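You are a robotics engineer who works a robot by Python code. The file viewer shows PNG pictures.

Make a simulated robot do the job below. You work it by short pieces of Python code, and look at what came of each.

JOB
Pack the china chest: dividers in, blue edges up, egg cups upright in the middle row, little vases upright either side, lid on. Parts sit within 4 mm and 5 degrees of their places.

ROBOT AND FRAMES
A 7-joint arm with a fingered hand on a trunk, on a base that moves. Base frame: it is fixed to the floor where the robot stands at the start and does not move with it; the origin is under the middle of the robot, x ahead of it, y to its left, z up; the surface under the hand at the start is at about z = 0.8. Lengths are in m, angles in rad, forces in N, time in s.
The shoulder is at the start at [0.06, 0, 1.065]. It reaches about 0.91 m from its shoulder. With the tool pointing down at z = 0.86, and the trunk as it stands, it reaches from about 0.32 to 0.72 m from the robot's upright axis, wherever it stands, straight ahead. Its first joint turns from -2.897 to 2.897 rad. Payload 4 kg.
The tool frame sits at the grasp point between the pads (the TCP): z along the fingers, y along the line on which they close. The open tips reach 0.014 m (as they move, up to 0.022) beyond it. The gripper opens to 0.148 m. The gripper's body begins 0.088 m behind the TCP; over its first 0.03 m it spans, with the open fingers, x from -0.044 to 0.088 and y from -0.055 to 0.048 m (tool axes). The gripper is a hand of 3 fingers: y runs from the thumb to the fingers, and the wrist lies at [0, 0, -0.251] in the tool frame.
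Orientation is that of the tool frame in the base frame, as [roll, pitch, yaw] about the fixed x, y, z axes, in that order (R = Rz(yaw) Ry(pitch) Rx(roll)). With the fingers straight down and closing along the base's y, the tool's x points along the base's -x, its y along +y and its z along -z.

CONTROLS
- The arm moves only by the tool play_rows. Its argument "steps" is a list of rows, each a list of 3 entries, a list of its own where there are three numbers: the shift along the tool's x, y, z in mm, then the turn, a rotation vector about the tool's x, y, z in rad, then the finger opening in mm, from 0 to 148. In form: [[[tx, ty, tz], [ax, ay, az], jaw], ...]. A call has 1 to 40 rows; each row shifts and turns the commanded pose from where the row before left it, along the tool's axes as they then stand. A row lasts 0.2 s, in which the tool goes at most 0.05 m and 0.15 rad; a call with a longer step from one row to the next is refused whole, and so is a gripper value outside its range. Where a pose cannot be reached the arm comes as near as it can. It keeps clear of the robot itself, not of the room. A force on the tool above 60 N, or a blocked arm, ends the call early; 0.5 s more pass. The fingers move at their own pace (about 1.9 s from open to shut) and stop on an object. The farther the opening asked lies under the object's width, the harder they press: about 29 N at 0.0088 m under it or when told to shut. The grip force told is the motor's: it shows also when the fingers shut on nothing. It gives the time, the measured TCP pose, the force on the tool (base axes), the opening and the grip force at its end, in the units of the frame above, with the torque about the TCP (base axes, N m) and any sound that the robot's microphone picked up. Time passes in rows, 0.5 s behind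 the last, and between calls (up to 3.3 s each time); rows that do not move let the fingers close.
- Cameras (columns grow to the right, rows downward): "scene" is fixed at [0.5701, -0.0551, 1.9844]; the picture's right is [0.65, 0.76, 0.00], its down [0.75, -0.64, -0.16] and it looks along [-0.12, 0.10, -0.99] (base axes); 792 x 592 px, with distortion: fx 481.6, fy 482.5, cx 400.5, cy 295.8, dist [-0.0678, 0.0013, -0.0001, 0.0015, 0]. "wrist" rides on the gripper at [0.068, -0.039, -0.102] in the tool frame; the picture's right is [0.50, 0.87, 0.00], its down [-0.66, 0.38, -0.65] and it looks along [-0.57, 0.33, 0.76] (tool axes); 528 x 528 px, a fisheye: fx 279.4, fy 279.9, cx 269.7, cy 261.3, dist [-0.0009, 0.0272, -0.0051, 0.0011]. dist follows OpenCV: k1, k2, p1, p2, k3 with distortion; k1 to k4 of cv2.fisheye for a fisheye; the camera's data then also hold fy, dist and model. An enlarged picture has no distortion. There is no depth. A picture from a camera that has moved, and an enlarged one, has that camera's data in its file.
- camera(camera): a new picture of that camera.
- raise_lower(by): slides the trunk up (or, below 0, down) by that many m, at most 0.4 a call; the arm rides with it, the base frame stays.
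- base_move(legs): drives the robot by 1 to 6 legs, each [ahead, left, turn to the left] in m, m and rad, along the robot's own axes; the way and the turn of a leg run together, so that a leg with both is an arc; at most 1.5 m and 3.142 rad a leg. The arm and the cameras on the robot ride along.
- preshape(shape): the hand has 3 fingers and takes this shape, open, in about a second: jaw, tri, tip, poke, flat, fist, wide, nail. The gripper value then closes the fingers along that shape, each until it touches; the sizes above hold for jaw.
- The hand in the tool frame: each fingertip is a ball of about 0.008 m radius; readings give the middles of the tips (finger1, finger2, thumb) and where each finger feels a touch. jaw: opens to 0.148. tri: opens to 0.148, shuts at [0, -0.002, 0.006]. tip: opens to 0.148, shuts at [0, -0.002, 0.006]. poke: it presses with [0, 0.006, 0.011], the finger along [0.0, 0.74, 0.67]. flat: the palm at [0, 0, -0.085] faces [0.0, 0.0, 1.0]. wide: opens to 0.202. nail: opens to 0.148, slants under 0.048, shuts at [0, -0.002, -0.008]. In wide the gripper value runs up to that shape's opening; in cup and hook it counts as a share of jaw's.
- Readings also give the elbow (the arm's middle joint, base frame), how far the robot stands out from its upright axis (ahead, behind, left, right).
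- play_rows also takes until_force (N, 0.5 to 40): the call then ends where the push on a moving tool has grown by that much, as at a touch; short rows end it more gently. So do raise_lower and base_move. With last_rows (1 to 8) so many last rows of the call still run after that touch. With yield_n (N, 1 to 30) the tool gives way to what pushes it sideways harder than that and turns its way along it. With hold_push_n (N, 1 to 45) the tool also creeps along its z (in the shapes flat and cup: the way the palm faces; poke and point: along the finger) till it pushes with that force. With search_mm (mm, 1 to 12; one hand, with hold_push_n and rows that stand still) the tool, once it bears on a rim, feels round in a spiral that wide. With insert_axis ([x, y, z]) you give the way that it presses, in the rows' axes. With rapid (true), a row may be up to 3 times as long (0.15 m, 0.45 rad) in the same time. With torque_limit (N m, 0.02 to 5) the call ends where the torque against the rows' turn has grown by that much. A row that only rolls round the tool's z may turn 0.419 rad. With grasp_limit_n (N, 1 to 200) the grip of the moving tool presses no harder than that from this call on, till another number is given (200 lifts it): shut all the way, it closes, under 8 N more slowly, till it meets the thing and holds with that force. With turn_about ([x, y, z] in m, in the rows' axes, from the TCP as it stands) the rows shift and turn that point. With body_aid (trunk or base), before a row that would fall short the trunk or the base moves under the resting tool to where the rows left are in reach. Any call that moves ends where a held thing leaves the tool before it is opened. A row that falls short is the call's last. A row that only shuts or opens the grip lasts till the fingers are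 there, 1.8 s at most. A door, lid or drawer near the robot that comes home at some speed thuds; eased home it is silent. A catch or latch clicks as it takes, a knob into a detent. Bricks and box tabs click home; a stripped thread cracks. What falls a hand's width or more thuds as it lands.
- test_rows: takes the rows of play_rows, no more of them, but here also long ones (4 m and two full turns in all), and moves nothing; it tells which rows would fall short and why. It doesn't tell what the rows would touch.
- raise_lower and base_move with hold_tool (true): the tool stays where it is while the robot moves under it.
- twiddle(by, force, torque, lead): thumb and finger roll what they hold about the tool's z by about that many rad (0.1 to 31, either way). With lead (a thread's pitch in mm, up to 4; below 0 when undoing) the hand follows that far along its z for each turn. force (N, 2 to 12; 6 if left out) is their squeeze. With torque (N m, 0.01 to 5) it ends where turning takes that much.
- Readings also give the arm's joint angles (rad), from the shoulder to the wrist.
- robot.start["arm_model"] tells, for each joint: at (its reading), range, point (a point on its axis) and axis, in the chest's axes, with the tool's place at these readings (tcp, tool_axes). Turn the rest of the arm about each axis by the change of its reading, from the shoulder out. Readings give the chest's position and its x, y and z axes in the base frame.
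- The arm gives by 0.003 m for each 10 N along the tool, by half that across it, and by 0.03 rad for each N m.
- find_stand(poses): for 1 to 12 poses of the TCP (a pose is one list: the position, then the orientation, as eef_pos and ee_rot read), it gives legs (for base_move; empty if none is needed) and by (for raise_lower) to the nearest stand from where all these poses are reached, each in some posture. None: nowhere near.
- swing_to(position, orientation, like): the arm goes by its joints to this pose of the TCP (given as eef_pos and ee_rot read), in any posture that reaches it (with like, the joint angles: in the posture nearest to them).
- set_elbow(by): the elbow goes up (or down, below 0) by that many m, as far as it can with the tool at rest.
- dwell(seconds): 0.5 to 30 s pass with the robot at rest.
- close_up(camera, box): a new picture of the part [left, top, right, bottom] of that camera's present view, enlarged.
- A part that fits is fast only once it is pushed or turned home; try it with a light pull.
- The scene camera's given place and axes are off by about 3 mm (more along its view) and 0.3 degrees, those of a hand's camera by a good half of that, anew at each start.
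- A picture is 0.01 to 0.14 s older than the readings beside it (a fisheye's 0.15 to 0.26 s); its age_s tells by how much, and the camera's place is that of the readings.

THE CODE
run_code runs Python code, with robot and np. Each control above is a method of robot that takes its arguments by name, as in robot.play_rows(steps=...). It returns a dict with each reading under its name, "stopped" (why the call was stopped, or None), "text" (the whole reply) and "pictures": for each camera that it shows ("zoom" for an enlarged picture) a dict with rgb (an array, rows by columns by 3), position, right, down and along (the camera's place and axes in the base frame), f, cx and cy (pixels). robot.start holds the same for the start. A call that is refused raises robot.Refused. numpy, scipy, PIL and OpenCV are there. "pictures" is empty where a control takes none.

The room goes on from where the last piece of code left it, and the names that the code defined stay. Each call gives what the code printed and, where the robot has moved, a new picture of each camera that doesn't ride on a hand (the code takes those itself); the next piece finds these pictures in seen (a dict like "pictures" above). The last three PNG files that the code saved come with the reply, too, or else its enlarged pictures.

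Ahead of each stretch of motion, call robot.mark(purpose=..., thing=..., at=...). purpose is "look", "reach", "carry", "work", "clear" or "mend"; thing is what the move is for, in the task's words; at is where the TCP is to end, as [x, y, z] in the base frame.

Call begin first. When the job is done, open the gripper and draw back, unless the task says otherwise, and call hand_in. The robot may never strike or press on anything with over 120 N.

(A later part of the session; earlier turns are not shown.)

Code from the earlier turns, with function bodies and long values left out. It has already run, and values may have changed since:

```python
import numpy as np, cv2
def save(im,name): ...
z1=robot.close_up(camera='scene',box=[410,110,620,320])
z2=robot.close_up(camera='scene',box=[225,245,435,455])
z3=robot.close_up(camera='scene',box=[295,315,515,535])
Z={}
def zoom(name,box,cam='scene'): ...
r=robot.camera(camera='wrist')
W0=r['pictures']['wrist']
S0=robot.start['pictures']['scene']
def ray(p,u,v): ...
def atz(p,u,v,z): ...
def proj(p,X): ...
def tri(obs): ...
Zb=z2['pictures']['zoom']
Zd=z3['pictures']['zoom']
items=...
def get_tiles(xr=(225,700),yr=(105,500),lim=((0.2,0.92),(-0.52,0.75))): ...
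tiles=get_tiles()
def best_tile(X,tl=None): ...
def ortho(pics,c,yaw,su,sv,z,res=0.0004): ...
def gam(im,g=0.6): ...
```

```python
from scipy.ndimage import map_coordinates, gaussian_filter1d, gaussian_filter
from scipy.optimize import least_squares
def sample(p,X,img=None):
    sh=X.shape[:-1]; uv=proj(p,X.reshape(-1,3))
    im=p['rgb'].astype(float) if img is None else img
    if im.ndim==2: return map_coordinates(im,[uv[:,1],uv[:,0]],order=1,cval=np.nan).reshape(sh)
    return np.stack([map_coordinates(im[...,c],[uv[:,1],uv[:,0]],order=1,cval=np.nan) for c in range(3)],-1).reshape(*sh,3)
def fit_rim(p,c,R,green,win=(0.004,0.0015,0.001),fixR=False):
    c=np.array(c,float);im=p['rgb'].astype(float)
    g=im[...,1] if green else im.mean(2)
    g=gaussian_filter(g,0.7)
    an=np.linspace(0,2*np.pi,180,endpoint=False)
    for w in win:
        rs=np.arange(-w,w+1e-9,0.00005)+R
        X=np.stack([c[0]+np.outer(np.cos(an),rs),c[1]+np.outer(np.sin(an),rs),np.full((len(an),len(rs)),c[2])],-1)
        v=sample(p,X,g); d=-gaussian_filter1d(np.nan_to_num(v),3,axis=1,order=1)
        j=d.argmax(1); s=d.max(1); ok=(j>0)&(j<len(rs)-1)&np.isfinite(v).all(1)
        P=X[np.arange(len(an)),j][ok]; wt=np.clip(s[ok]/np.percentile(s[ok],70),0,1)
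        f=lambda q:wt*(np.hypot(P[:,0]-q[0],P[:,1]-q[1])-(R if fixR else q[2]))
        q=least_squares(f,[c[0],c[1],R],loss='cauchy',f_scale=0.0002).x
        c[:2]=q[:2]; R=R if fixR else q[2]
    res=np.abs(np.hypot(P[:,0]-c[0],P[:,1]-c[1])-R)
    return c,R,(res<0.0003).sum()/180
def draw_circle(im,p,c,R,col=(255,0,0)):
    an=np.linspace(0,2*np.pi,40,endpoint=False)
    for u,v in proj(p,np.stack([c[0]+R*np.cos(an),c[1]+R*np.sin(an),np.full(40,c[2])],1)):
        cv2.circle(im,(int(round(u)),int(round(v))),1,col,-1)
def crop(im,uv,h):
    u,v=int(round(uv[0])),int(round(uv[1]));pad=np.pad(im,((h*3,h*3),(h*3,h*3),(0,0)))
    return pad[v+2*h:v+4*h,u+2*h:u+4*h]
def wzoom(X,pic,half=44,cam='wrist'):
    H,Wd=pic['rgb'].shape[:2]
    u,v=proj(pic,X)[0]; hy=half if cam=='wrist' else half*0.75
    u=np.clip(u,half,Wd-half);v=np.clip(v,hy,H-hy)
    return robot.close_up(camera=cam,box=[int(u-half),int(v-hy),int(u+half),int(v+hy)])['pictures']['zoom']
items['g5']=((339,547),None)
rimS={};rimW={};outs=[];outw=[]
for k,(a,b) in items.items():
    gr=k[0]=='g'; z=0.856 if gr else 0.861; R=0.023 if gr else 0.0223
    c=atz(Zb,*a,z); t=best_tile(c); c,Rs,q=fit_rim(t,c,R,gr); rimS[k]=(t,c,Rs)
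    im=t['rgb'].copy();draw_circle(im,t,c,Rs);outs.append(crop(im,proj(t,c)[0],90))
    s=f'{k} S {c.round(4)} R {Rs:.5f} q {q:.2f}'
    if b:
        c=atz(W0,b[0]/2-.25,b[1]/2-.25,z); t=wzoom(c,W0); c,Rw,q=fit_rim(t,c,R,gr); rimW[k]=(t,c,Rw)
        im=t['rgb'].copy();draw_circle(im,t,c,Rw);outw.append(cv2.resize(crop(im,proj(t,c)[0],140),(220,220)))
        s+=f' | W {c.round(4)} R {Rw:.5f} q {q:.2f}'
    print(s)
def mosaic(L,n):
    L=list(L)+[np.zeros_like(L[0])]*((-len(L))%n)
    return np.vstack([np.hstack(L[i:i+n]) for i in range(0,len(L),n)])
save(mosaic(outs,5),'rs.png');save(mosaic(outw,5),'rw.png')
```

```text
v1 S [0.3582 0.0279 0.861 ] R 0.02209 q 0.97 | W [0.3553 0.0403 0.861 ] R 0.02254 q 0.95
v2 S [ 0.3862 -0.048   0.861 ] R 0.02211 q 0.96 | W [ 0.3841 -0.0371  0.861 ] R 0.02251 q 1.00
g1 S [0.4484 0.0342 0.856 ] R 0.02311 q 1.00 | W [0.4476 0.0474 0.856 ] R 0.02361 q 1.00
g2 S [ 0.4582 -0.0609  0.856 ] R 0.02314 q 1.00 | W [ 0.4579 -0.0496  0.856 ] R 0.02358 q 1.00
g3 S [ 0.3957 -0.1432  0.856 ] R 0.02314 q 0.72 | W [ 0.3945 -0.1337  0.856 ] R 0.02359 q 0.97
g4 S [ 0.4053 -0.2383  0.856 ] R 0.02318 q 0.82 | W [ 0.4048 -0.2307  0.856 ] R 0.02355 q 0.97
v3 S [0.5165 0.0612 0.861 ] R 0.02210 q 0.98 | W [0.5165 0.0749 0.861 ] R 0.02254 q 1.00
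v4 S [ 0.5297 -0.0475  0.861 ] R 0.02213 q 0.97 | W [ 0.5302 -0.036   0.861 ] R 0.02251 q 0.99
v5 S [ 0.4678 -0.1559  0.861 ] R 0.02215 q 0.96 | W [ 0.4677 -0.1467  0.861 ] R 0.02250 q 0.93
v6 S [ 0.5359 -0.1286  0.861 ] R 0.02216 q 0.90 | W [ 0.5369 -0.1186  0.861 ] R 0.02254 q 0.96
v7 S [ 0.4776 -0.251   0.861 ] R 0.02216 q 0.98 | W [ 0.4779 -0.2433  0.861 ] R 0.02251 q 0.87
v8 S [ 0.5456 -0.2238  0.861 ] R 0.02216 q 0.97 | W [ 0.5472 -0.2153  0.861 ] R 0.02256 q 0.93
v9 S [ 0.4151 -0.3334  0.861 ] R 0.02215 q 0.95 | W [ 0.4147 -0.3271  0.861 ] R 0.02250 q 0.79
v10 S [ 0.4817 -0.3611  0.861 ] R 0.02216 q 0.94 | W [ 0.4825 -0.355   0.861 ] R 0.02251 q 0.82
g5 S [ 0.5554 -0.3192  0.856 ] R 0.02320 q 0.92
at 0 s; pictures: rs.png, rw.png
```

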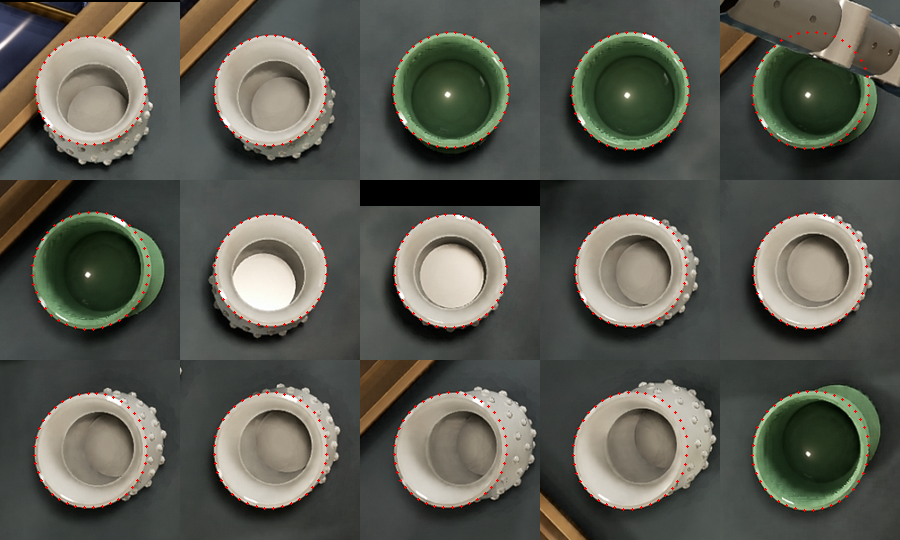

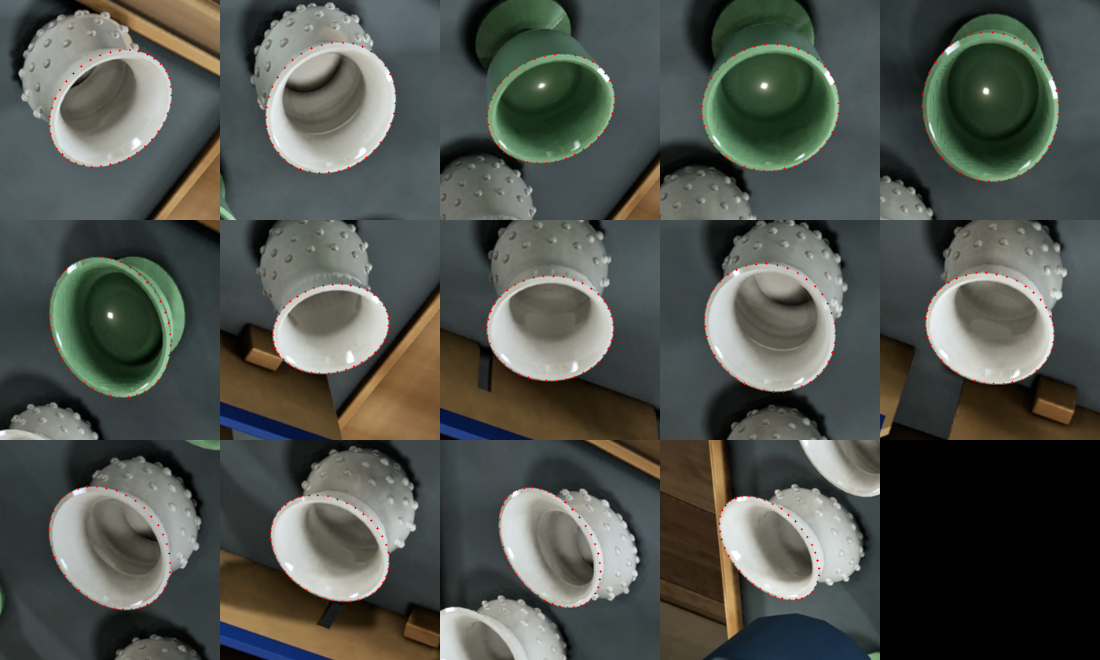

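```python
from scipy.spatial.transform import Rotation as Rot
print(r.keys())
print(robot.start['eef_pos'],robot.start['ee_rot'])
def show(p,X,h=40,s=5,mark=True,g=0.6):
    uv=proj(p,X)[0]; im=gam(p['rgb'],g); c=crop(im,uv,h)
    c=cv2.resize(c,None,fx=s,fy=s,interpolation=cv2.INTER_CUBIC)
    u0,v0=int(round(uv[0]))-h,int(round(uv[1]))-h
    if mark:
        cv2.drawMarker(c,(int(round((uv[0]-u0+.5)*s-.5)),int(round((uv[1]-v0+.5)*s-.5))),(255,255,0),cv2.MARKER_CROSS,9,1)
    return c,(u0,v0)
# close views of the fingers in the scene picture
Rt=Rot.from_euler('xyz',robot.start['ee_rot']).as_matrix();pt=np.array(robot.start['eef_pos'])
tips=[pt+Rt@np.array(t) for t in robot.start['fingertips']]
L=[]
ftz=[]
for t in tips:
    z=wzoom(t,S0,66,'scene');ftz.append(z);c,o=show(z,t,80,2.5);L.append(c);print(t,o)
L2=[]
for t in tips:
    z=wzoom(t,W0,60);c,o=show(z,t,200,1);L2.append(c);print(t,o)
save(np.vstack([np.hstack(L),np.hstack(L2)]),'tips.png')
```

```text
dict_keys(['stopped', 'text', 'taken', 'pictures'])
[0.3755, -0.1276, 1.135] [-3.141, -0.002, 3.14]
[ 0.30475244 -0.08689095  1.12891755] (324, 221)
[ 0.44675126 -0.08731723  1.12843367] (323, 216)
[ 0.37505566 -0.21000329  1.12844945] (324, 214)
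[ 0.30475244 -0.08689095  1.12891755] (10, 111)
[ 0.44675126 -0.08731723  1.12843367] (68, 45)
[ 0.37505566 -0.21000329  1.12844945] (123, 113)
at 0 s; pictures: tips.png
```

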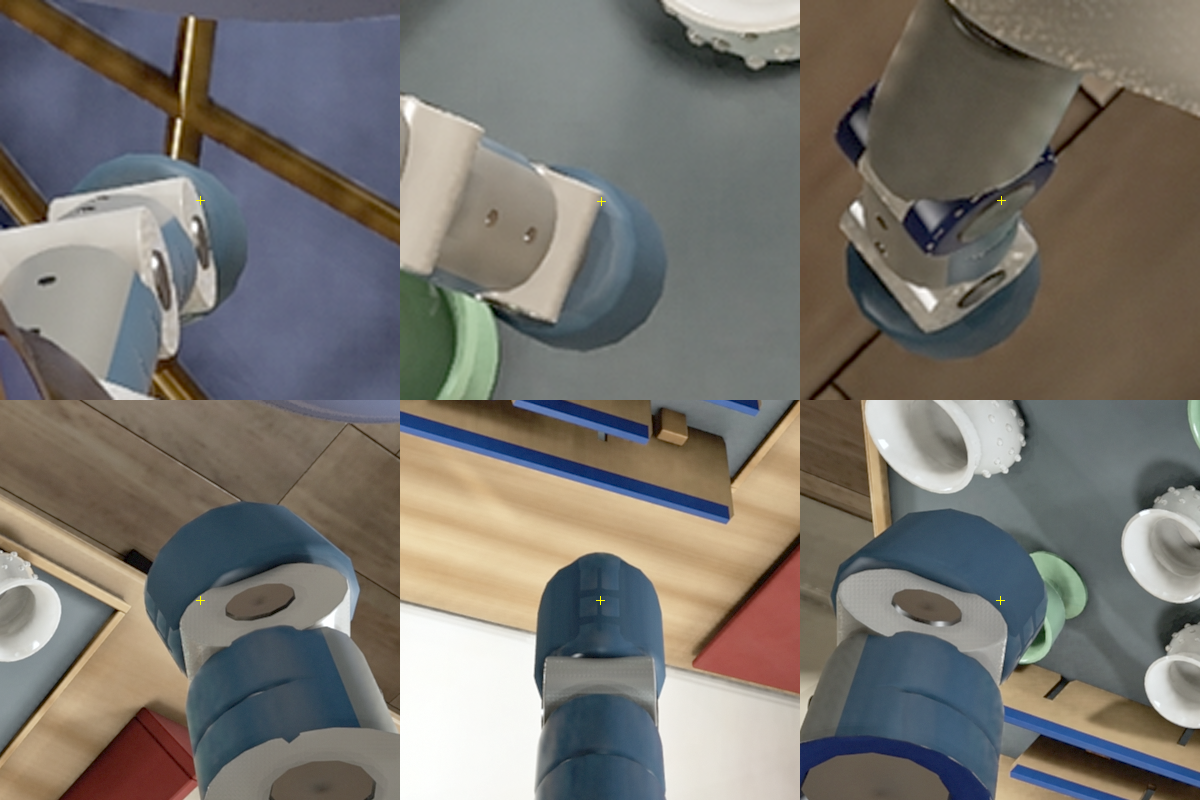

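```python
def T2B(c,yaw,u,v): return np.array([c[0]+u*np.cos(yaw)-v*np.sin(yaw),c[1]+u*np.sin(yaw)+v*np.cos(yaw)])
def traypx(x,y,z=0.863): return np.r_[T2B((0.55,-0.14),0.1,(440-y)*0.0005,(580-x)*0.0005),z]
def chestpx(x,y,z=0.875): return np.r_[T2B((0.56,0.42),0.1,(600-y)*0.0005,(500-x)*0.0005),z]
# blue top faces: ends (centre of the end edge of the blue face)
ends={'S1a':(90,347),'S1b':(547,346),'S2a':(602,346),'S2b':(1060,344),'L1a':(144,267),'L1b':(924,265),'L2a':(224,187),'L2b':(1004,185),'S3a':(89,107),'S3b':(546,107),'S4a':(601,106),'S4b':(1060,104)}
L=[];LW=[];EZ={}
for k,(x,y) in ends.items():
    X=traypx(x,y);t=best_tile(X);c,o=show(t,X,20,6);L.append(c);EZ[k]=[t,o,X]
    print(k,X.round(4),o)
save(mosaic(L,4),'es.png')
for k in ['S1a','S1b','S2a','L1a','L2a','S3a','S3b','S4a','L1b']:
    X=EZ[k][2]+np.array([0,0.012,0.008]);t=wzoom(X,W0);c,o=show(t,X,40,4);LW.append(c);EZ[k]+=[t,o];print(k,o)
save(mosaic(LW,3),'ew.png')
```

```text
S1a [0.5718 0.1084 0.863 ] (692, 342)
S1b [ 0.5951 -0.1189  0.863 ] (290, 294)
S2a [ 0.5979 -0.1463  0.863 ] (241, 346)
S2b [ 0.6217 -0.374   0.863 ] (477, 309)
L1a [0.6143 0.0855 0.863 ] (65, 460)
L1b [ 0.6542 -0.3024  0.863 ] (670, 251)
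L2a [0.6581 0.0497 0.863 ] (72, 132)
L2b [ 0.698  -0.3382  0.863 ] (671, 402)
S3a [0.6912 0.1209 0.863 ] (261, 78)
S3b [ 0.714  -0.1065  0.863 ] (513, 39)
S4a [ 0.7172 -0.1338  0.863 ] (465, 92)
S4b [ 0.7411 -0.362   0.863 ] (693, 532)
S1a (212, 218)
S1b (237, 229)
S2a (243, 236)
L1a (213, 218)
L2a (224, 219)
S3a (216, 215)
S3b (241, 218)
S4a (247, 219)
L1b (263, 242)
at 0 s; pictures: es.png, ew.png
```

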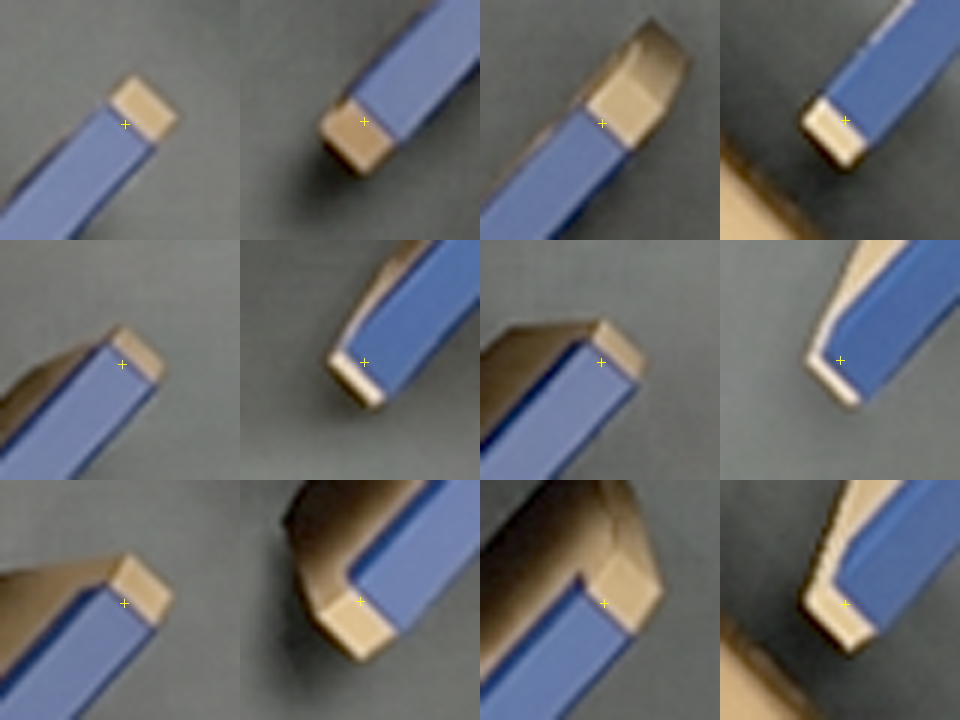

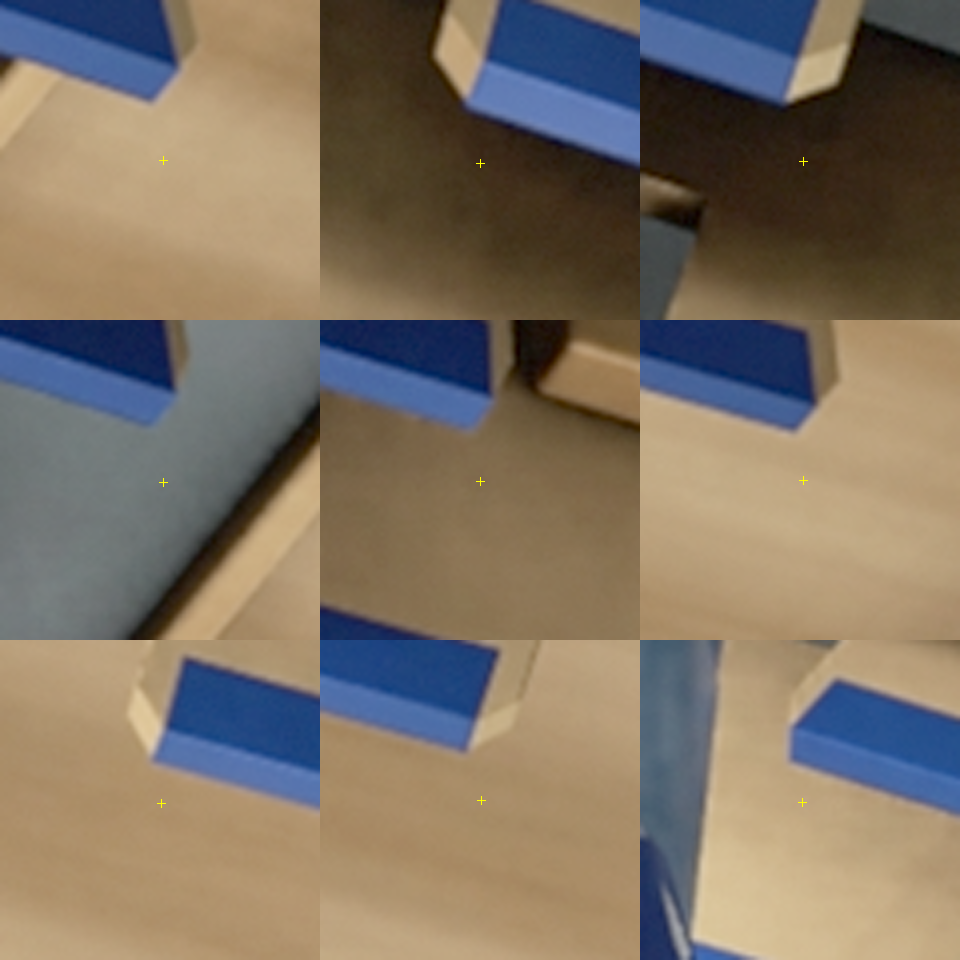

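```python
def unshow(o,xy,s): return (o[0]+(xy[0]+.5)/s-.5,o[1]+(xy[1]+.5)/s-.5)
es={'S1a':(131.5,124.5),'S1b':(133.5,120.5),'S2a':(128.5,128.5),'S2b':(126,121),'L1a':(134.5,123.5),'L1b':(124.5,134),'L2a':(135,121.5),'L2b':(124,135.5),'S3a':(135,125.5),'S3b':(135,130.5),'S4a':(131,130.5),'S4b':(137.5,128.5)}
ew={'S1a':(166,84),'S1b':(157,82.5),'S2a':(154.5,82),'L1a':(164.5,91.5),'L2a':(163.5,95.5),'S3a':(166.5,98),'S3b':(159.5,105.5),'S4a':(151.5,95.5),'L1b':(151,104)}
# observations: (view, point, direction in nominal world axes, sigma[rad])
VIEWS={'S':S0,'W0':W0}
OBS=[]
def addpx(view,name,p,uv,sig): OBS.append((view,name,ray(p,*uv)[1],sig))
def addX(view,name,X,sig):
    d=X-np.array(VIEWS[view]['position']);OBS.append((view,name,d/np.linalg.norm(d),sig))
for k,xy in es.items(): addpx('S',k,EZ[k][0],unshow(EZ[k][1],xy,6),0.0002)
for k,xy in ew.items(): addpx('W0',k,EZ[k][3],unshow(EZ[k][4],xy,4),0.0005)
for k in rimS: addX('S',k,rimS[k][1],0.00012)
for k in rimW: addX('W0',k,rimW[k][1],0.0005)
def grp(n):
    if n[0] in 'SL' and n[1].isdigit(): return 'div'
    if n[0]=='v' and n[1].isdigit(): return 'vase'
    if n[0]=='g' and n[1].isdigit(): return 'cup'
    if n.startswith('rim'): return 'rim'
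    if n.startswith('flo'): return 'flo'
    if n.startswith('tray'): return 'tray'
    if n.startswith('lid'): return 'lid'
    if n.startswith('gt'): return 'gt'
    return n
def camR(p): 
    M=np.stack([p['right'],p['down'],p['along']],1);U,_,Vt=np.linalg.svd(M);return U@Vt
CAL={}
def BA(verbose=True,extra=None):
    names=sorted({o[1] for o in OBS});groups=sorted({grp(n) for n in names});wv=[v for v in VIEWS if v!='S' and any(o[0]==v for o in OBS)]
    x0=[np.zeros(12+6*len(wv))];z0={}
    for g in groups:
        zs=[]
        for n in names:
            ob=[o for o in OBS if o[1]==n]
            if grp(n)==g and len(ob)>1:
                A=np.zeros((3,3));b=np.zeros(3)
                for v,_,d,_ in ob:
                    M=np.eye(3)-np.outer(d,d);A+=M;b+=M@VIEWS[v]['position']
                zs.append(np.linalg.solve(A,b)[2])
        z0[g]=np.mean(zs) if zs else 0.85
    x0.append([z0[g] for g in groups])
    for n in names:
        v,_,d,_=[o for o in OBS if o[1]==n][0];o=VIEWS[v]['position'];x0.append((o+d*(z0[grp(n)]-o[2])/d[2])[:2])
    x0=np.concatenate(x0);nc=12+6*len(wv);ng=len(groups)
    CR={v:camR(VIEWS[v]) for v in VIEWS}
    def poses(x):
        P={'S':(S0['position']+x[:3],Rot.from_rotvec(x[3:6]).as_matrix())}
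        for i,v in enumerate(wv):
            C=CR[v];e=x[12+6*i:18+6*i]
            P[v]=(VIEWS[v]['position']+C@x[6:9]+e[:3],Rot.from_rotvec(C@x[9:12]+e[3:]).as_matrix())
        return P
    def pts(x): return {n:np.r_[x[nc+ng+2*i:nc+ng+2*i+2],x[nc+groups.index(grp(n))]] for i,n in enumerate(names)}
    def f(x):
        P=poses(x);Q=pts(x)
        res=[x[:2]/0.003,x[2:3]/0.005,x[3:6]/0.005,x[6:9]/0.0017,x[9:12]/0.003]
        for i in range(len(wv)): res+=[x[12+6*i:15+6*i]/0.0005,x[15+6*i:18+6*i]/0.0012]
        for v,n,d,s in OBS:
            o,R=P[v];e=Q[n]-o;e/=np.linalg.norm(e);res.append((R@d-e)/s)
        if extra: res+=extra(P,Q,x)
        return np.concatenate(res)
    s=least_squares(f,x0,x_scale=0.001,loss='soft_l1',f_scale=2.5);x=s.x
    cov=np.linalg.inv(s.jac.T@s.jac);sd=np.sqrt(np.diag(cov))
    CAL.update(x=x,P=poses(x),Q=pts(x),z={g:x[nc+i] for i,g in enumerate(groups)})
    if verbose:
        np.set_printoptions(suppress=True,linewidth=160)
        print('cost',s.cost,'n',len(OBS));print('scene',(x[:6]*1e3).round(2),(sd[:6]*1e3).round(2));print('wrist',(x[6:12]*1e3).round(2),(sd[6:12]*1e3).round(2))
        for i,v in enumerate(wv): print(v,(x[12+6*i:18+6*i]*1e3).round(2))
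        print({g:(round(x[nc+i],4),round(sd[nc+i],4)) for i,g in enumerate(groups)})
        P=CAL['P'];Q=CAL['Q']
        bad=[(v,n,round(np.linalg.norm(P[v][1]@d-(Q[n]-P[v][0])/np.linalg.norm(Q[n]-P[v][0]))/sg,1)) for v,n,d,sg in OBS]
        print([b for b in bad if b[2]>2])
        print('xy sd',(sd[nc+ng:nc+ng+2]*1e3).round(2))
BA()
for n,X in CAL['Q'].items(): print(n,X.round(4))
```

```text
cost 3.465645920006033 n 50
scene [-1.88  1.44  1.16  5.19  2.56  2.02] [2.63 2.43 4.74 2.29 2.55 2.72]
wrist [-0.7   0.13  0.29  1.23 -0.98  0.88] [1.63 1.68 1.64 1.71 2.09 2.18]
W0 [ 0.05 -0.04 -0.01 -0.12  0.15 -0.21]
{'cup': (np.float64(0.8659), np.float64(0.0034)), 'div': (np.float64(0.8679), np.float64(0.0035)), 'vase': (np.float64(0.8698), np.float64(0.0034))}
[]
xy sd [2.59 2.5 ]
L1a [0.6096 0.0931 0.8679]
L1b [ 0.6501 -0.2944  0.8679]
L2a [0.6535 0.0576 0.8679]
L2b [ 0.6941 -0.3297  0.8679]
S1a [0.567  0.1156 0.8679]
S1b [ 0.5907 -0.1108  0.8679]
S2a [ 0.5937 -0.1384  0.8679]
S2b [ 0.6174 -0.3651  0.8679]
S3a [0.6862 0.1284 0.8679]
S3b [ 0.7099 -0.0983  0.8679]
S4a [ 0.7127 -0.126   0.8679]
S4b [ 0.7368 -0.3525  0.8679]
g1 [0.4443 0.0405 0.8659]
g2 [ 0.4542 -0.0538  0.8659]
g3 [ 0.3925 -0.1356  0.8659]
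g4 [ 0.4023 -0.23    0.8659]
g5 [ 0.5513 -0.3097  0.8659]
v1 [0.3546 0.0343 0.8698]
v10 [ 0.4783 -0.3516  0.8698]
v2 [ 0.3826 -0.0412  0.8698]
v3 [0.5118 0.0676 0.8698]
v4 [ 0.5252 -0.0404  0.8698]
v5 [ 0.464  -0.1482  0.8698]
v6 [ 0.5316 -0.121   0.8698]
v7 [ 0.4739 -0.2425  0.8698]
v8 [ 0.5414 -0.2154  0.8698]
v9 [ 0.4121 -0.3244  0.8698]
at 0 s; pictures: none, as the robot has not moved
```

```python
def corr(p,view=None):
    """picture with calibrated pose"""
    q=dict(p);x=CAL['x']
    if view is not None and view in CAL['P']:
        o,R=CAL['P'][view]
    elif np.linalg.norm(np.array(p['position'])-S0['position'])<1e-3:
        o,R=CAL['P']['S']
    else:
        C=camR(p);o=np.array(p['position'])+C@x[6:9];R=Rot.from_rotvec(C@x[9:12]).as_matrix()
    C=R@camR(p);q['position']=o;q['right'],q['down'],q['along']=C.T
    return q
def plane_img(pics,o,a,b,ar,br,res):
    A=np.arange(ar[0],ar[1],res);B=np.arange(br[0],br[1],res)
    BB,AA=np.meshgrid(B,A,indexing='ij');X=(o+AA[...,None]*a+BB[...,None]*b).reshape(-1,3)
    nu,nv=AA.shape;out=np.zeros((nu,nv,3),np.uint8);bm=np.full((nu,nv),-1e9)
    for t in pics:
        uv=proj(t,X).reshape(nu,nv,2).astype(np.float32);h,w=t['rgb'].shape[:2]
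        m=np.minimum(np.minimum(uv[...,0],uv[...,1]),np.minimum(w-1-uv[...,0],h-1-uv[...,1]))
        im=cv2.remap(t['rgb'],uv[...,0],uv[...,1],cv2.INTER_CUBIC)
        k=(m>bm)&(m>=0);out[k]=im[k];bm[k]=m[k]
    return out
def grid(im,ar,br,res,step=0.01,col=(255,255,0)):
    im=im.copy()
    for a in np.arange(np.ceil(ar[0]/step-1e-6)*step,ar[1],step):
        x=int(round((a-ar[0])/res));cv2.putText(im,f'{a*1000:.0f}',(x+2,12),0,0.4,col,1)
        for b in np.arange(np.ceil(br[0]/step-1e-6)*step,br[1],step):
            y=int(round((b-br[0])/res));cv2.drawMarker(im,(x,y),col,cv2.MARKER_CROSS,5,1)
    for b in np.arange(np.ceil(br[0]/step-1e-6)*step,br[1],step):
        cv2.putText(im,f'{b*1000:.0f}',(2,int(round((b-br[0])/res))-2),0,0.4,col,1)
    return im
wz=[corr(robot.close_up(camera='wrist',box=b)['pictures']['zoom'],'W0') for b in ([20,120,200,300],[20,280,200,460])]
L=[]
for off in (0,0.0095):
    ar=(0.02,0.12);br=(-0.11,0.03)
    im=plane_img(wz,pt+Rt[:,0]*off,-Rt[:,1],Rt[:,2],ar,br,0.0002);L.append(grid(gam(im),ar,br,0.0002))
save(np.hstack(L),'fing.png')
L=[]
for t,z in zip(tips,ftz): L.append(show(corr(z),t,110,2)[0])
save(np.hstack(L),'tips.png')
```

```text
at 0 s; pictures: fing.png, tips.png
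```

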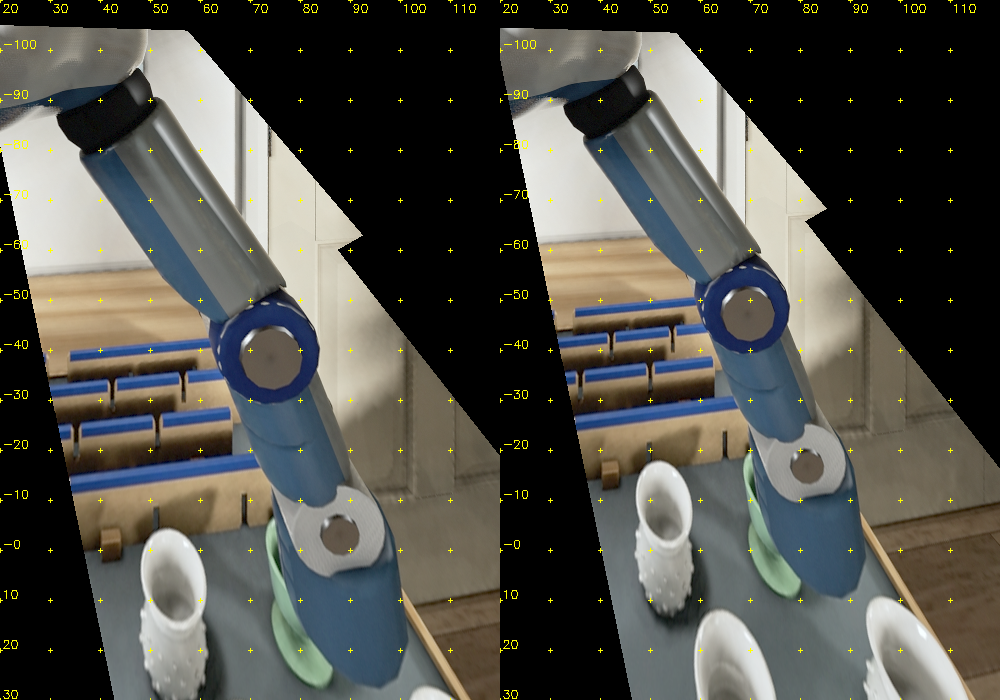

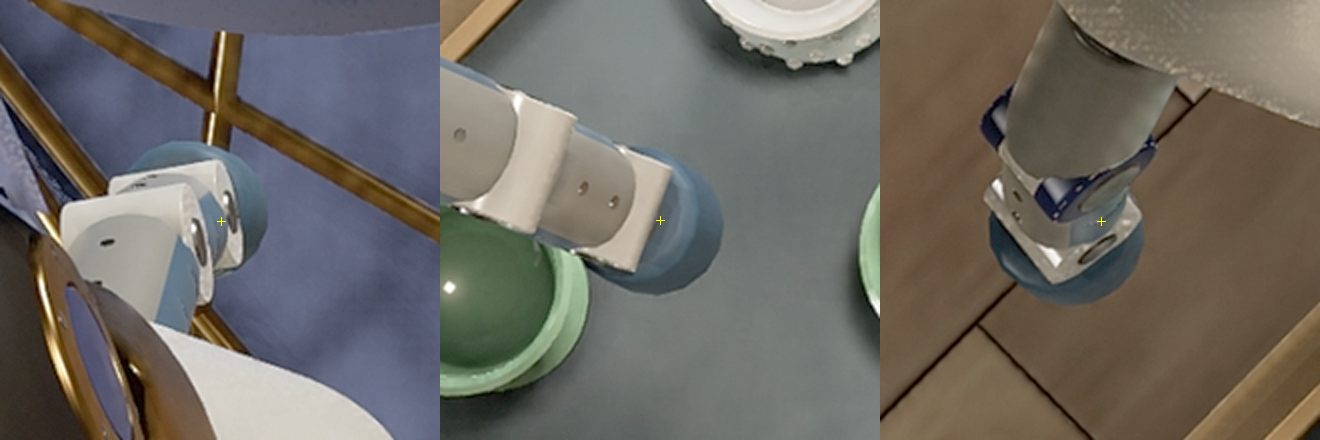

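```python
Q=CAL['Q']
for k in ['S1','S2','S3','S4','L1','L2']:
    a,b=Q[k+'a'],Q[k+'b'];d=a-b;print(k,((a+b)/2).round(4),'len',np.linalg.norm(d).round(4),'yaw',(np.arctan2(d[1],d[0])-np.pi/2).round(4))
def wtiles(pic,Xs,view=None,half=50):
    return [corr(wzoom(X,pic,half),view) for X in Xs]
a,b=Q['S1a'],Q['S1b'];e=(a-b)/np.linalg.norm(a-b);n=np.cross(e,[0,0,1]);m=(a+b)/2
wt=wtiles(W0,[m+e*s-[0,0,0.03] for s in (-0.08,0,0.08)],'W0')
o=m-n*0.0023;o[2]=0.87
ar=(-0.13,0.13);br=(-0.015,0.08)
im=plane_img(wt,o,e,np.array([0,0,-1.]),ar,br,0.00022);save(grid(gam(im,0.5),ar,br,0.00022),'div.png')
# chest corners
L=[];CZ={}
cs={'rimNL':(117,1031),'rimFL':(116,530),'rimFR':(938,527),'rimNR':(938,1030),'floFL':(213,552),'floNL':(214,996),'lidNL':(193,483),'lidNR':(967,480),'lidFL':(192,11),'hA':(468,230),'hB':(664,230),'botNR':(972,1004)}
for k,(x,y) in cs.items():
    X=chestpx(x,y);t=best_tile(X);c,o=show(t,X,30,4,g=0.45);L.append(c);CZ[k]=[t,o,X]
save(mosaic(L,4),'cs.png')
L=[]
for k,uv in {'rimNR':(418,206),'rimFR':(356,313),'rimNL':(521,287),'lidNR':(341,301),'hB':(367,350),'hA':(386,353)}.items():
    X=atz(W0,*uv,0.86);t=wzoom(X,W0);c,o=show(t,X,90,2,g=0.45);L.append(c);CZ[k]+=[t,o]
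save(mosaic(L,3),'cw.png')
```

```text
S1 [0.5788 0.0024 0.8679] len 0.2277 yaw 0.1045
S2 [ 0.6055 -0.2518  0.8679] len 0.2279 yaw 0.1045
S3 [0.698  0.015  0.8679] len 0.2278 yaw 0.1039
S4 [ 0.7247 -0.2392  0.8679] len 0.2277 yaw 0.1063
L1 [ 0.6299 -0.1006  0.8679] len 0.3896 yaw 0.1041
L2 [ 0.6738 -0.136   0.8679] len 0.3895 yaw 0.1045
at 0 s; pictures: div.png, cs.png, cw.png
```

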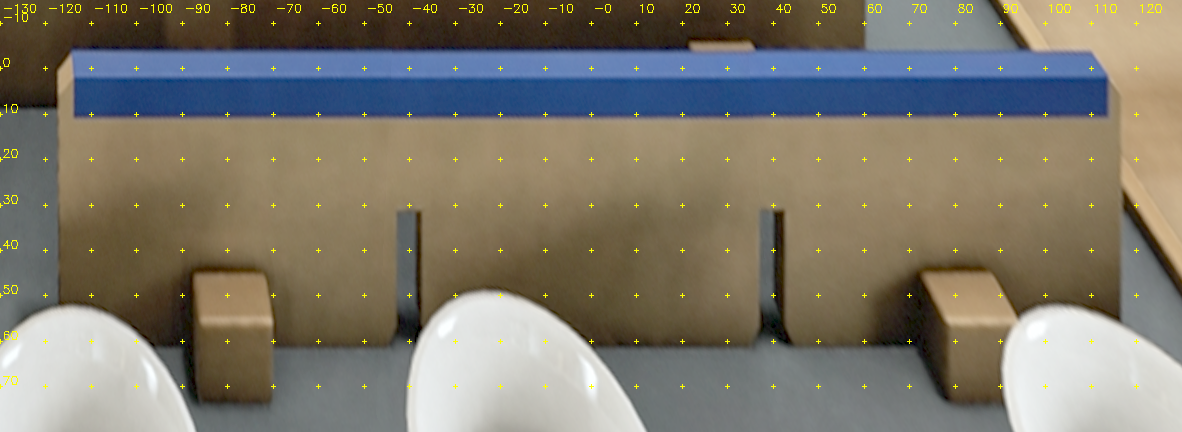

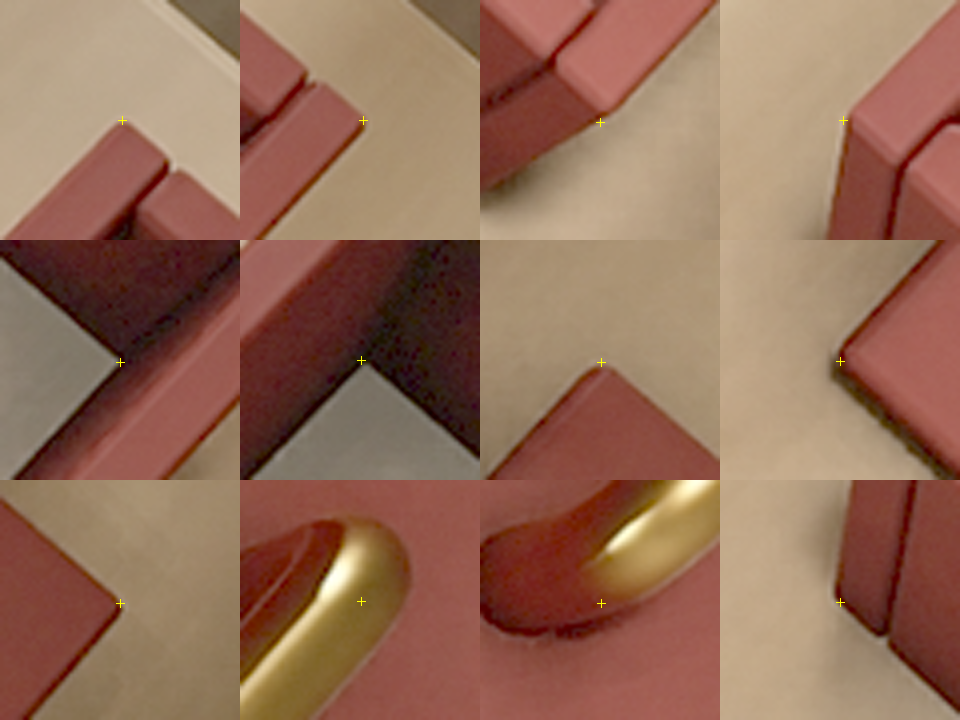

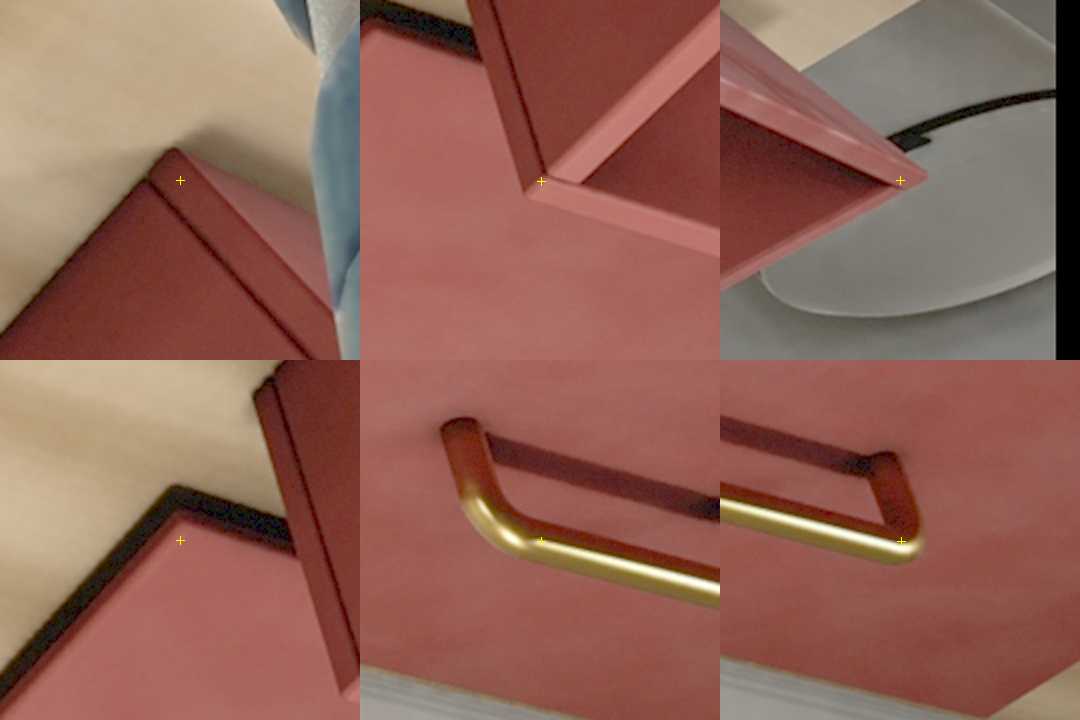

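```python
def S_(k,xy): return (corr(CZ[k][0]),*unshow(CZ[k][1],xy,4))
def W_(k,xy): return (corr(CZ[k][3],'W0'),*unshow(CZ[k][4],xy,2))
for n,a,b in [('botNR',S_('botNR',(116,120)),W_('rimNR',(175,147))),('rimFR',S_('rimFR',(123,117)),W_('rimFR',(170,196))),('rimNL',S_('rimNL',(122,120)),W_('rimNL',(210,175))),('lidNR',S_('lidNR',(123,119)),W_('lidNR',(178,157))),
   ('hB',S_('hB',(150,60)),W_('hB',(170,180))),]:
    X,e=tri([a,b]);print(n,X.round(4),np.round(e,4))
ct=[corr(t) for t in tiles]
YAW=0.1044
for z in (0.885,):
  for n,k,xy in [('NL','rimNL',(122,120)),('FL','rimFL',(126,121)),('FR','rimFR',(123,117)),('NR','rimNR',(130,120))]:
    print(n,atz(*S_(k,xy),z).round(4))
for n,xy in [('floFL',(121,121)),('floNL',(123,120))]:
    print(n,atz(*S_(n,xy),0.81).round(4))
```

```text
botNR [0.3635 0.1871 0.8036] [0.0007 0.0007]
rimFR [0.6119 0.2132 0.8815] [0.0009 0.0009]
rimNL [0.3205 0.5955 0.8806] [0.0001 0.0001]
lidNR [0.6421 0.2162 0.8122] [0.0002 0.0002]
hB [0.7443 0.384  0.8535] [0.0049 0.0049]
NL [0.3215 0.5929 0.885 ]
FL [0.5698 0.6186 0.885 ]
FR [0.6124 0.2117 0.885 ]
NR [0.3645 0.1865 0.885 ]
floFL [0.5633 0.6118 0.81  ]
floNL [0.3287 0.5875 0.81  ]
at 0 s; pictures: none, as the robot has not moved
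```

```python
ZR=0.881
cn={n:atz(*S_(k,xy),ZR) for n,k,xy in [('NL','rimNL',(122,120)),('FL','rimFL',(126,121)),('FR','rimFR',(123,117)),('NR','rimNR',(130,120))]}
CC=np.mean(list(cn.values()),0);d=cn['NL']+cn['FL']-cn['NR']-cn['FR'];print(CC,np.arctan2(d[1],d[0])-np.pi/2,np.linalg.norm(d)/2,np.linalg.norm(cn['FL']-cn['NL']))
CY=np.arctan2(d[1],d[0])-np.pi/2
eu=np.array([np.cos(CY),np.sin(CY),0]);ev=np.array([-np.sin(CY),np.cos(CY),0]);ez=np.array([0,0,1.])
o=CC.copy();o[2]=0.87
# left end wall inner face (v=+0.1975): u across, depth down
ar=(-0.065,0.065);br=(-0.02,0.07)
im1=grid(gam(plane_img(ct,o+ev*0.1925,eu,-ez,ar,br,0.00015),0.45),ar,br,0.00015)
save(im1,'a.png')
o2=CC.copy();o2[2]=0.81
ar=(-0.21,0.21)
L=[]
for z,br in ((0.81,(0.095,0.135)),(0.81,(-0.135,-0.095)),(0.862,(0.095,0.135)),(0.862,(-0.135,-0.095))):
    o2[2]=z
    L.append(grid(gam(plane_img(ct,o2,ev,eu,ar,br,0.00028),0.45),ar,br,0.00028))
save(np.vstack(L),'b.png')
```

```text
[0.46669617 0.40408079 0.881     ] 0.10487406958167234 0.4103693754574662 0.2505460979349679
at 0 s; pictures: a.png, b.png
```

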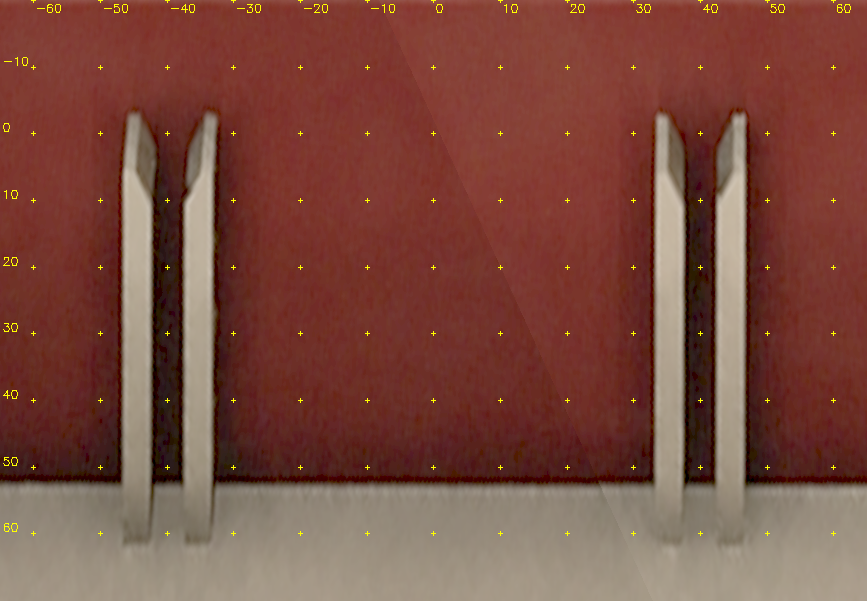

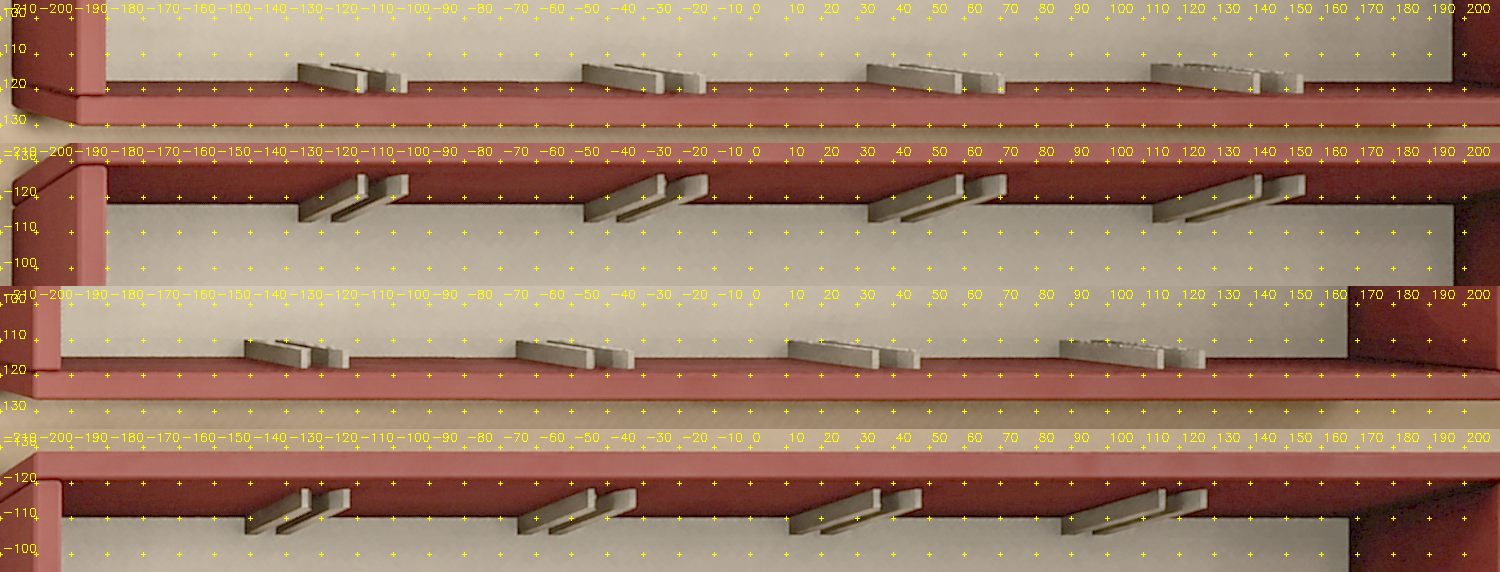

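```python
zb=robot.close_up(camera='scene',box=[170,30,470,330])['pictures']['zoom']
zw=robot.close_up(camera='wrist',box=[260,0,528,200])['pictures']['zoom']
def yawpose(X,yaw): return [float(X[0]),float(X[1]),float(X[2]),np.pi,0,float(yaw)]
def cell(i,j,z=0.87): 
    X=CC+eu*0.0797*i+ev*0.0797*j;X[2]=z;return X
mid=lambda k:(Q[k+'a']+Q[k+'b'])/2
up=np.array([0,0,0.1])
yl=CY+np.pi/2
sets={'long':[yawpose(mid('L1'),yl),yawpose(mid('L2')+up,yl),yawpose(cell(.5,0)+up,yl),yawpose(cell(-.5,0),yl)],
'short':[yawpose(mid('S4')+up,yl),yawpose(mid('S3')+up,yl),yawpose(cell(0,1.5)+up,yl+np.pi/2)],
'cups':[yawpose(Q['v10']+up,yl),yawpose(Q['g5']+up,yl),yawpose(Q['v1'],yl),yawpose(cell(1,2)+up,yl+np.pi/2)],
'lid':[yawpose([0.745,0.42,0.95],yl),yawpose(cell(0,0,0.95),yl)]}
for k,v in sets.items(): print(k,robot.find_stand(poses=v)['text'])
print(robot.find_stand(poses=sets['long']+sets['short']+sets['cups'])['text'])
save(gam(zb['rgb']),'a.png');save(gam(zw['rgb']),'b.png')
```

```text
long legs: [[0.3, 0.075, 0.0]]
by: -0.2
short legs: [[0.3, 0.075, 0.0]]
by: -0.2
cups legs: None
by: None
lid legs: [[0.3, 0.3, 0.0], [0.0, 0.0, 0.262]]
by: -0.2
legs: None
by: None
at 0 s; pictures: scene, a.png, b.png
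```

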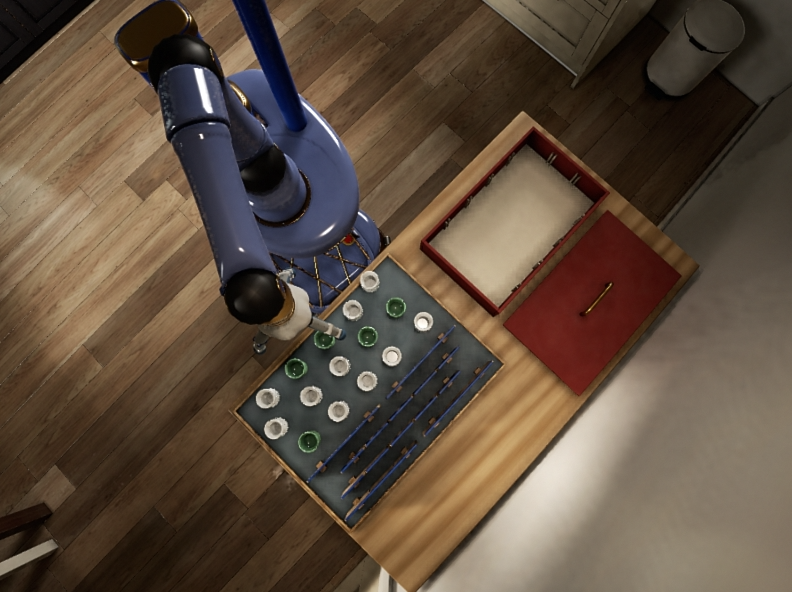

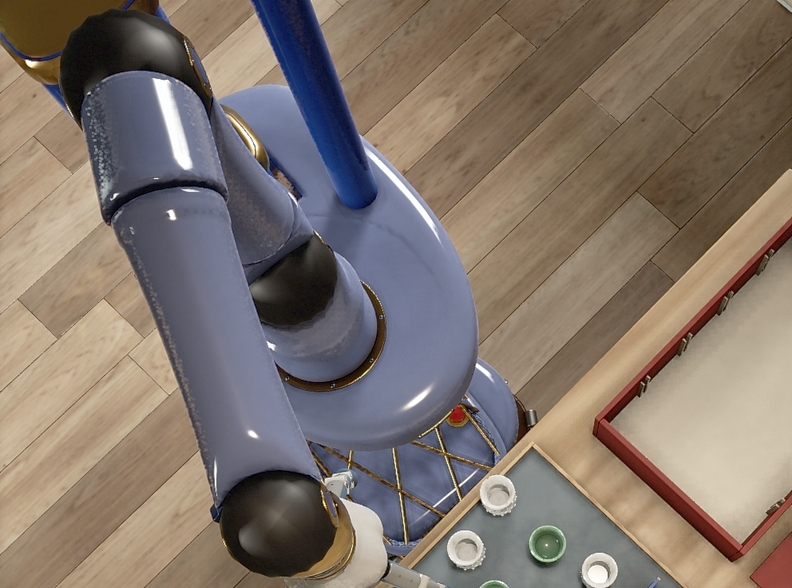

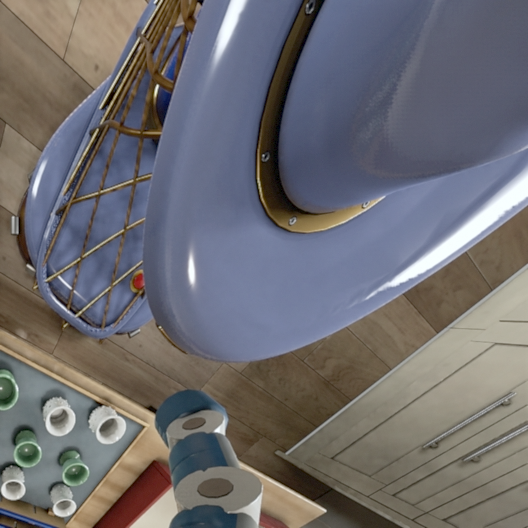

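```python
def Rdown(yaw): return Rot.from_euler('xyz',[np.pi,0,yaw]).as_matrix()
ST={'p':np.array(robot.start['eef_pos']),'R':Rot.from_euler('xyz',robot.start['ee_rot']).as_matrix(),'jaw':148}
def row(p0,R0,p1,R1,jaw):
    return [[float(x) for x in R0.T@(p1-p0)*1000],[float(x) for x in Rot.from_matrix(R0.T@R1).as_rotvec()],float(jaw)]
def test(poses):
    p,R=ST['p'],ST['R'];rows=[]
    for X,yaw in poses:
        R1=Rdown(yaw) if np.isscalar(yaw) else yaw;rows.append(row(p,R,np.array(X,float),R1,40));p,R=np.array(X,float),R1
    return robot.test_rows(steps=rows)
for n,X,y in [('L1',mid('L1'),yl),('L2',mid('L2'),yl),('L2up',mid('L2')+up,yl),('S3',mid('S3'),yl),('S4',mid('S4'),yl),('c.5',cell(.5,0),yl),('c.5up',cell(.5,0)+up,yl),('v1',Q['v1'],yl),('v10',Q['v10'],yl),('c0,1.5',cell(0,1.5),np.pi+CY),('c1,2',cell(1,2),np.pi+CY)]:
    print(n,X.round(3),test([(X,y)])['text'])
# body outline
for n,uv in {'front':(358,200),'fr2':(340,240),'fr3':(305,256),'left':(340,140),'back':(255,69)}.items(): print(n,atz(corr(S0),*uv,0.87).round(3))
```

```text
L1 [ 0.63  -0.101  0.868] every row is in reach
fingertips at the last pose, as now bent (base frame): [[0.663, -0.025, 0.862], [0.678, -0.166, 0.862], [0.548, -0.109, 0.862]]
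L2 [ 0.674 -0.136  0.868] every row is in reach
fingertips at the last pose, as now bent (base frame): [[0.707, -0.06, 0.862], [0.722, -0.202, 0.862], [0.592, -0.144, 0.862]]
L2up [ 0.674 -0.136  0.968] every row is in reach
fingertips at the last pose, as now bent (base frame): [[0.707, -0.06, 0.962], [0.722, -0.202, 0.962], [0.592, -0.144, 0.962]]
S3 [0.698 0.015 0.868] every row is in reach
fingertips at the last pose, as now bent (base frame): [[0.731, 0.091, 0.863], [0.746, -0.05, 0.863], [0.616, 0.007, 0.862]]
S4 [ 0.725 -0.239  0.868] would fall short: row 1 (row 1: the arm is stretched; short by 0.058 m and 0.175 rad; no clear posture reaches the last pose from here; it does with the base 0.1 m ahead and 0.0 to the left; it does with the tool turned by [0.052, -0.524, 0.0] rad about the base axes; with body_aid the robot looks for a place from which the rows are in reach)
fingertips at the last pose, as now bent (base frame): [[0.758, -0.163, 0.863], [0.773, -0.305, 0.863], [0.643, -0.247, 0.862]]
c.5 [0.506 0.408 0.87 ] every row is in reach
fingertips at the last pose, as now bent (base frame): [[0.538, 0.484, 0.865], [0.554, 0.342, 0.864], [0.424, 0.4, 0.864]]
c.5up [0.506 0.408 0.97 ] every row is in reach
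fingertips at the last pose, as now bent (base frame): [[0.538, 0.484, 0.965], [0.553, 0.342, 0.964], [0.424, 0.4, 0.964]]
v1 [0.355 0.034 0.87 ] every row is in reach
fingertips at the last pose, as now bent (base frame): [[0.387, 0.109, 0.864], [0.403, -0.032, 0.864], [0.273, 0.026, 0.864]]
v10 [ 0.478 -0.352  0.87 ] every row is in reach
fingertips at the last pose, as now bent (base frame): [[0.512, -0.276, 0.864], [0.527, -0.418, 0.864], [0.397, -0.36, 0.864]]
c0,1.5 [0.454 0.523 0.87 ] every row is in reach
fingertips at the last pose, as now bent (base frame): [[0.378, 0.557, 0.864], [0.519, 0.572, 0.864], [0.462, 0.442, 0.864]]
c1,2 [0.529 0.571 0.87 ] would fall short: row 1 (row 1: the arm is stretched; short by 0.097 m and 0.0 rad; no clear posture reaches the last pose from here; it does with the base 0.141 m ahead and 0.141 to the left; it does with the tool turned by [0.401, -0.332, 0.0] rad about the base axes; with body_aid the robot looks for a place from which the rows are in reach)
fingertips at the last pose, as now bent (base frame): [[0.453, 0.605, 0.864], [0.594, 0.62, 0.865], [0.537, 0.49, 0.864]]
front [0.185 0.14  0.87 ]
fr2 [0.235 0.043 0.87 ]
fr3 [ 0.211 -0.046  0.87 ]
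left [0.034 0.205 0.87 ]
back [-0.269  0.163  0.87 ]
at 0 s; pictures: scene
```

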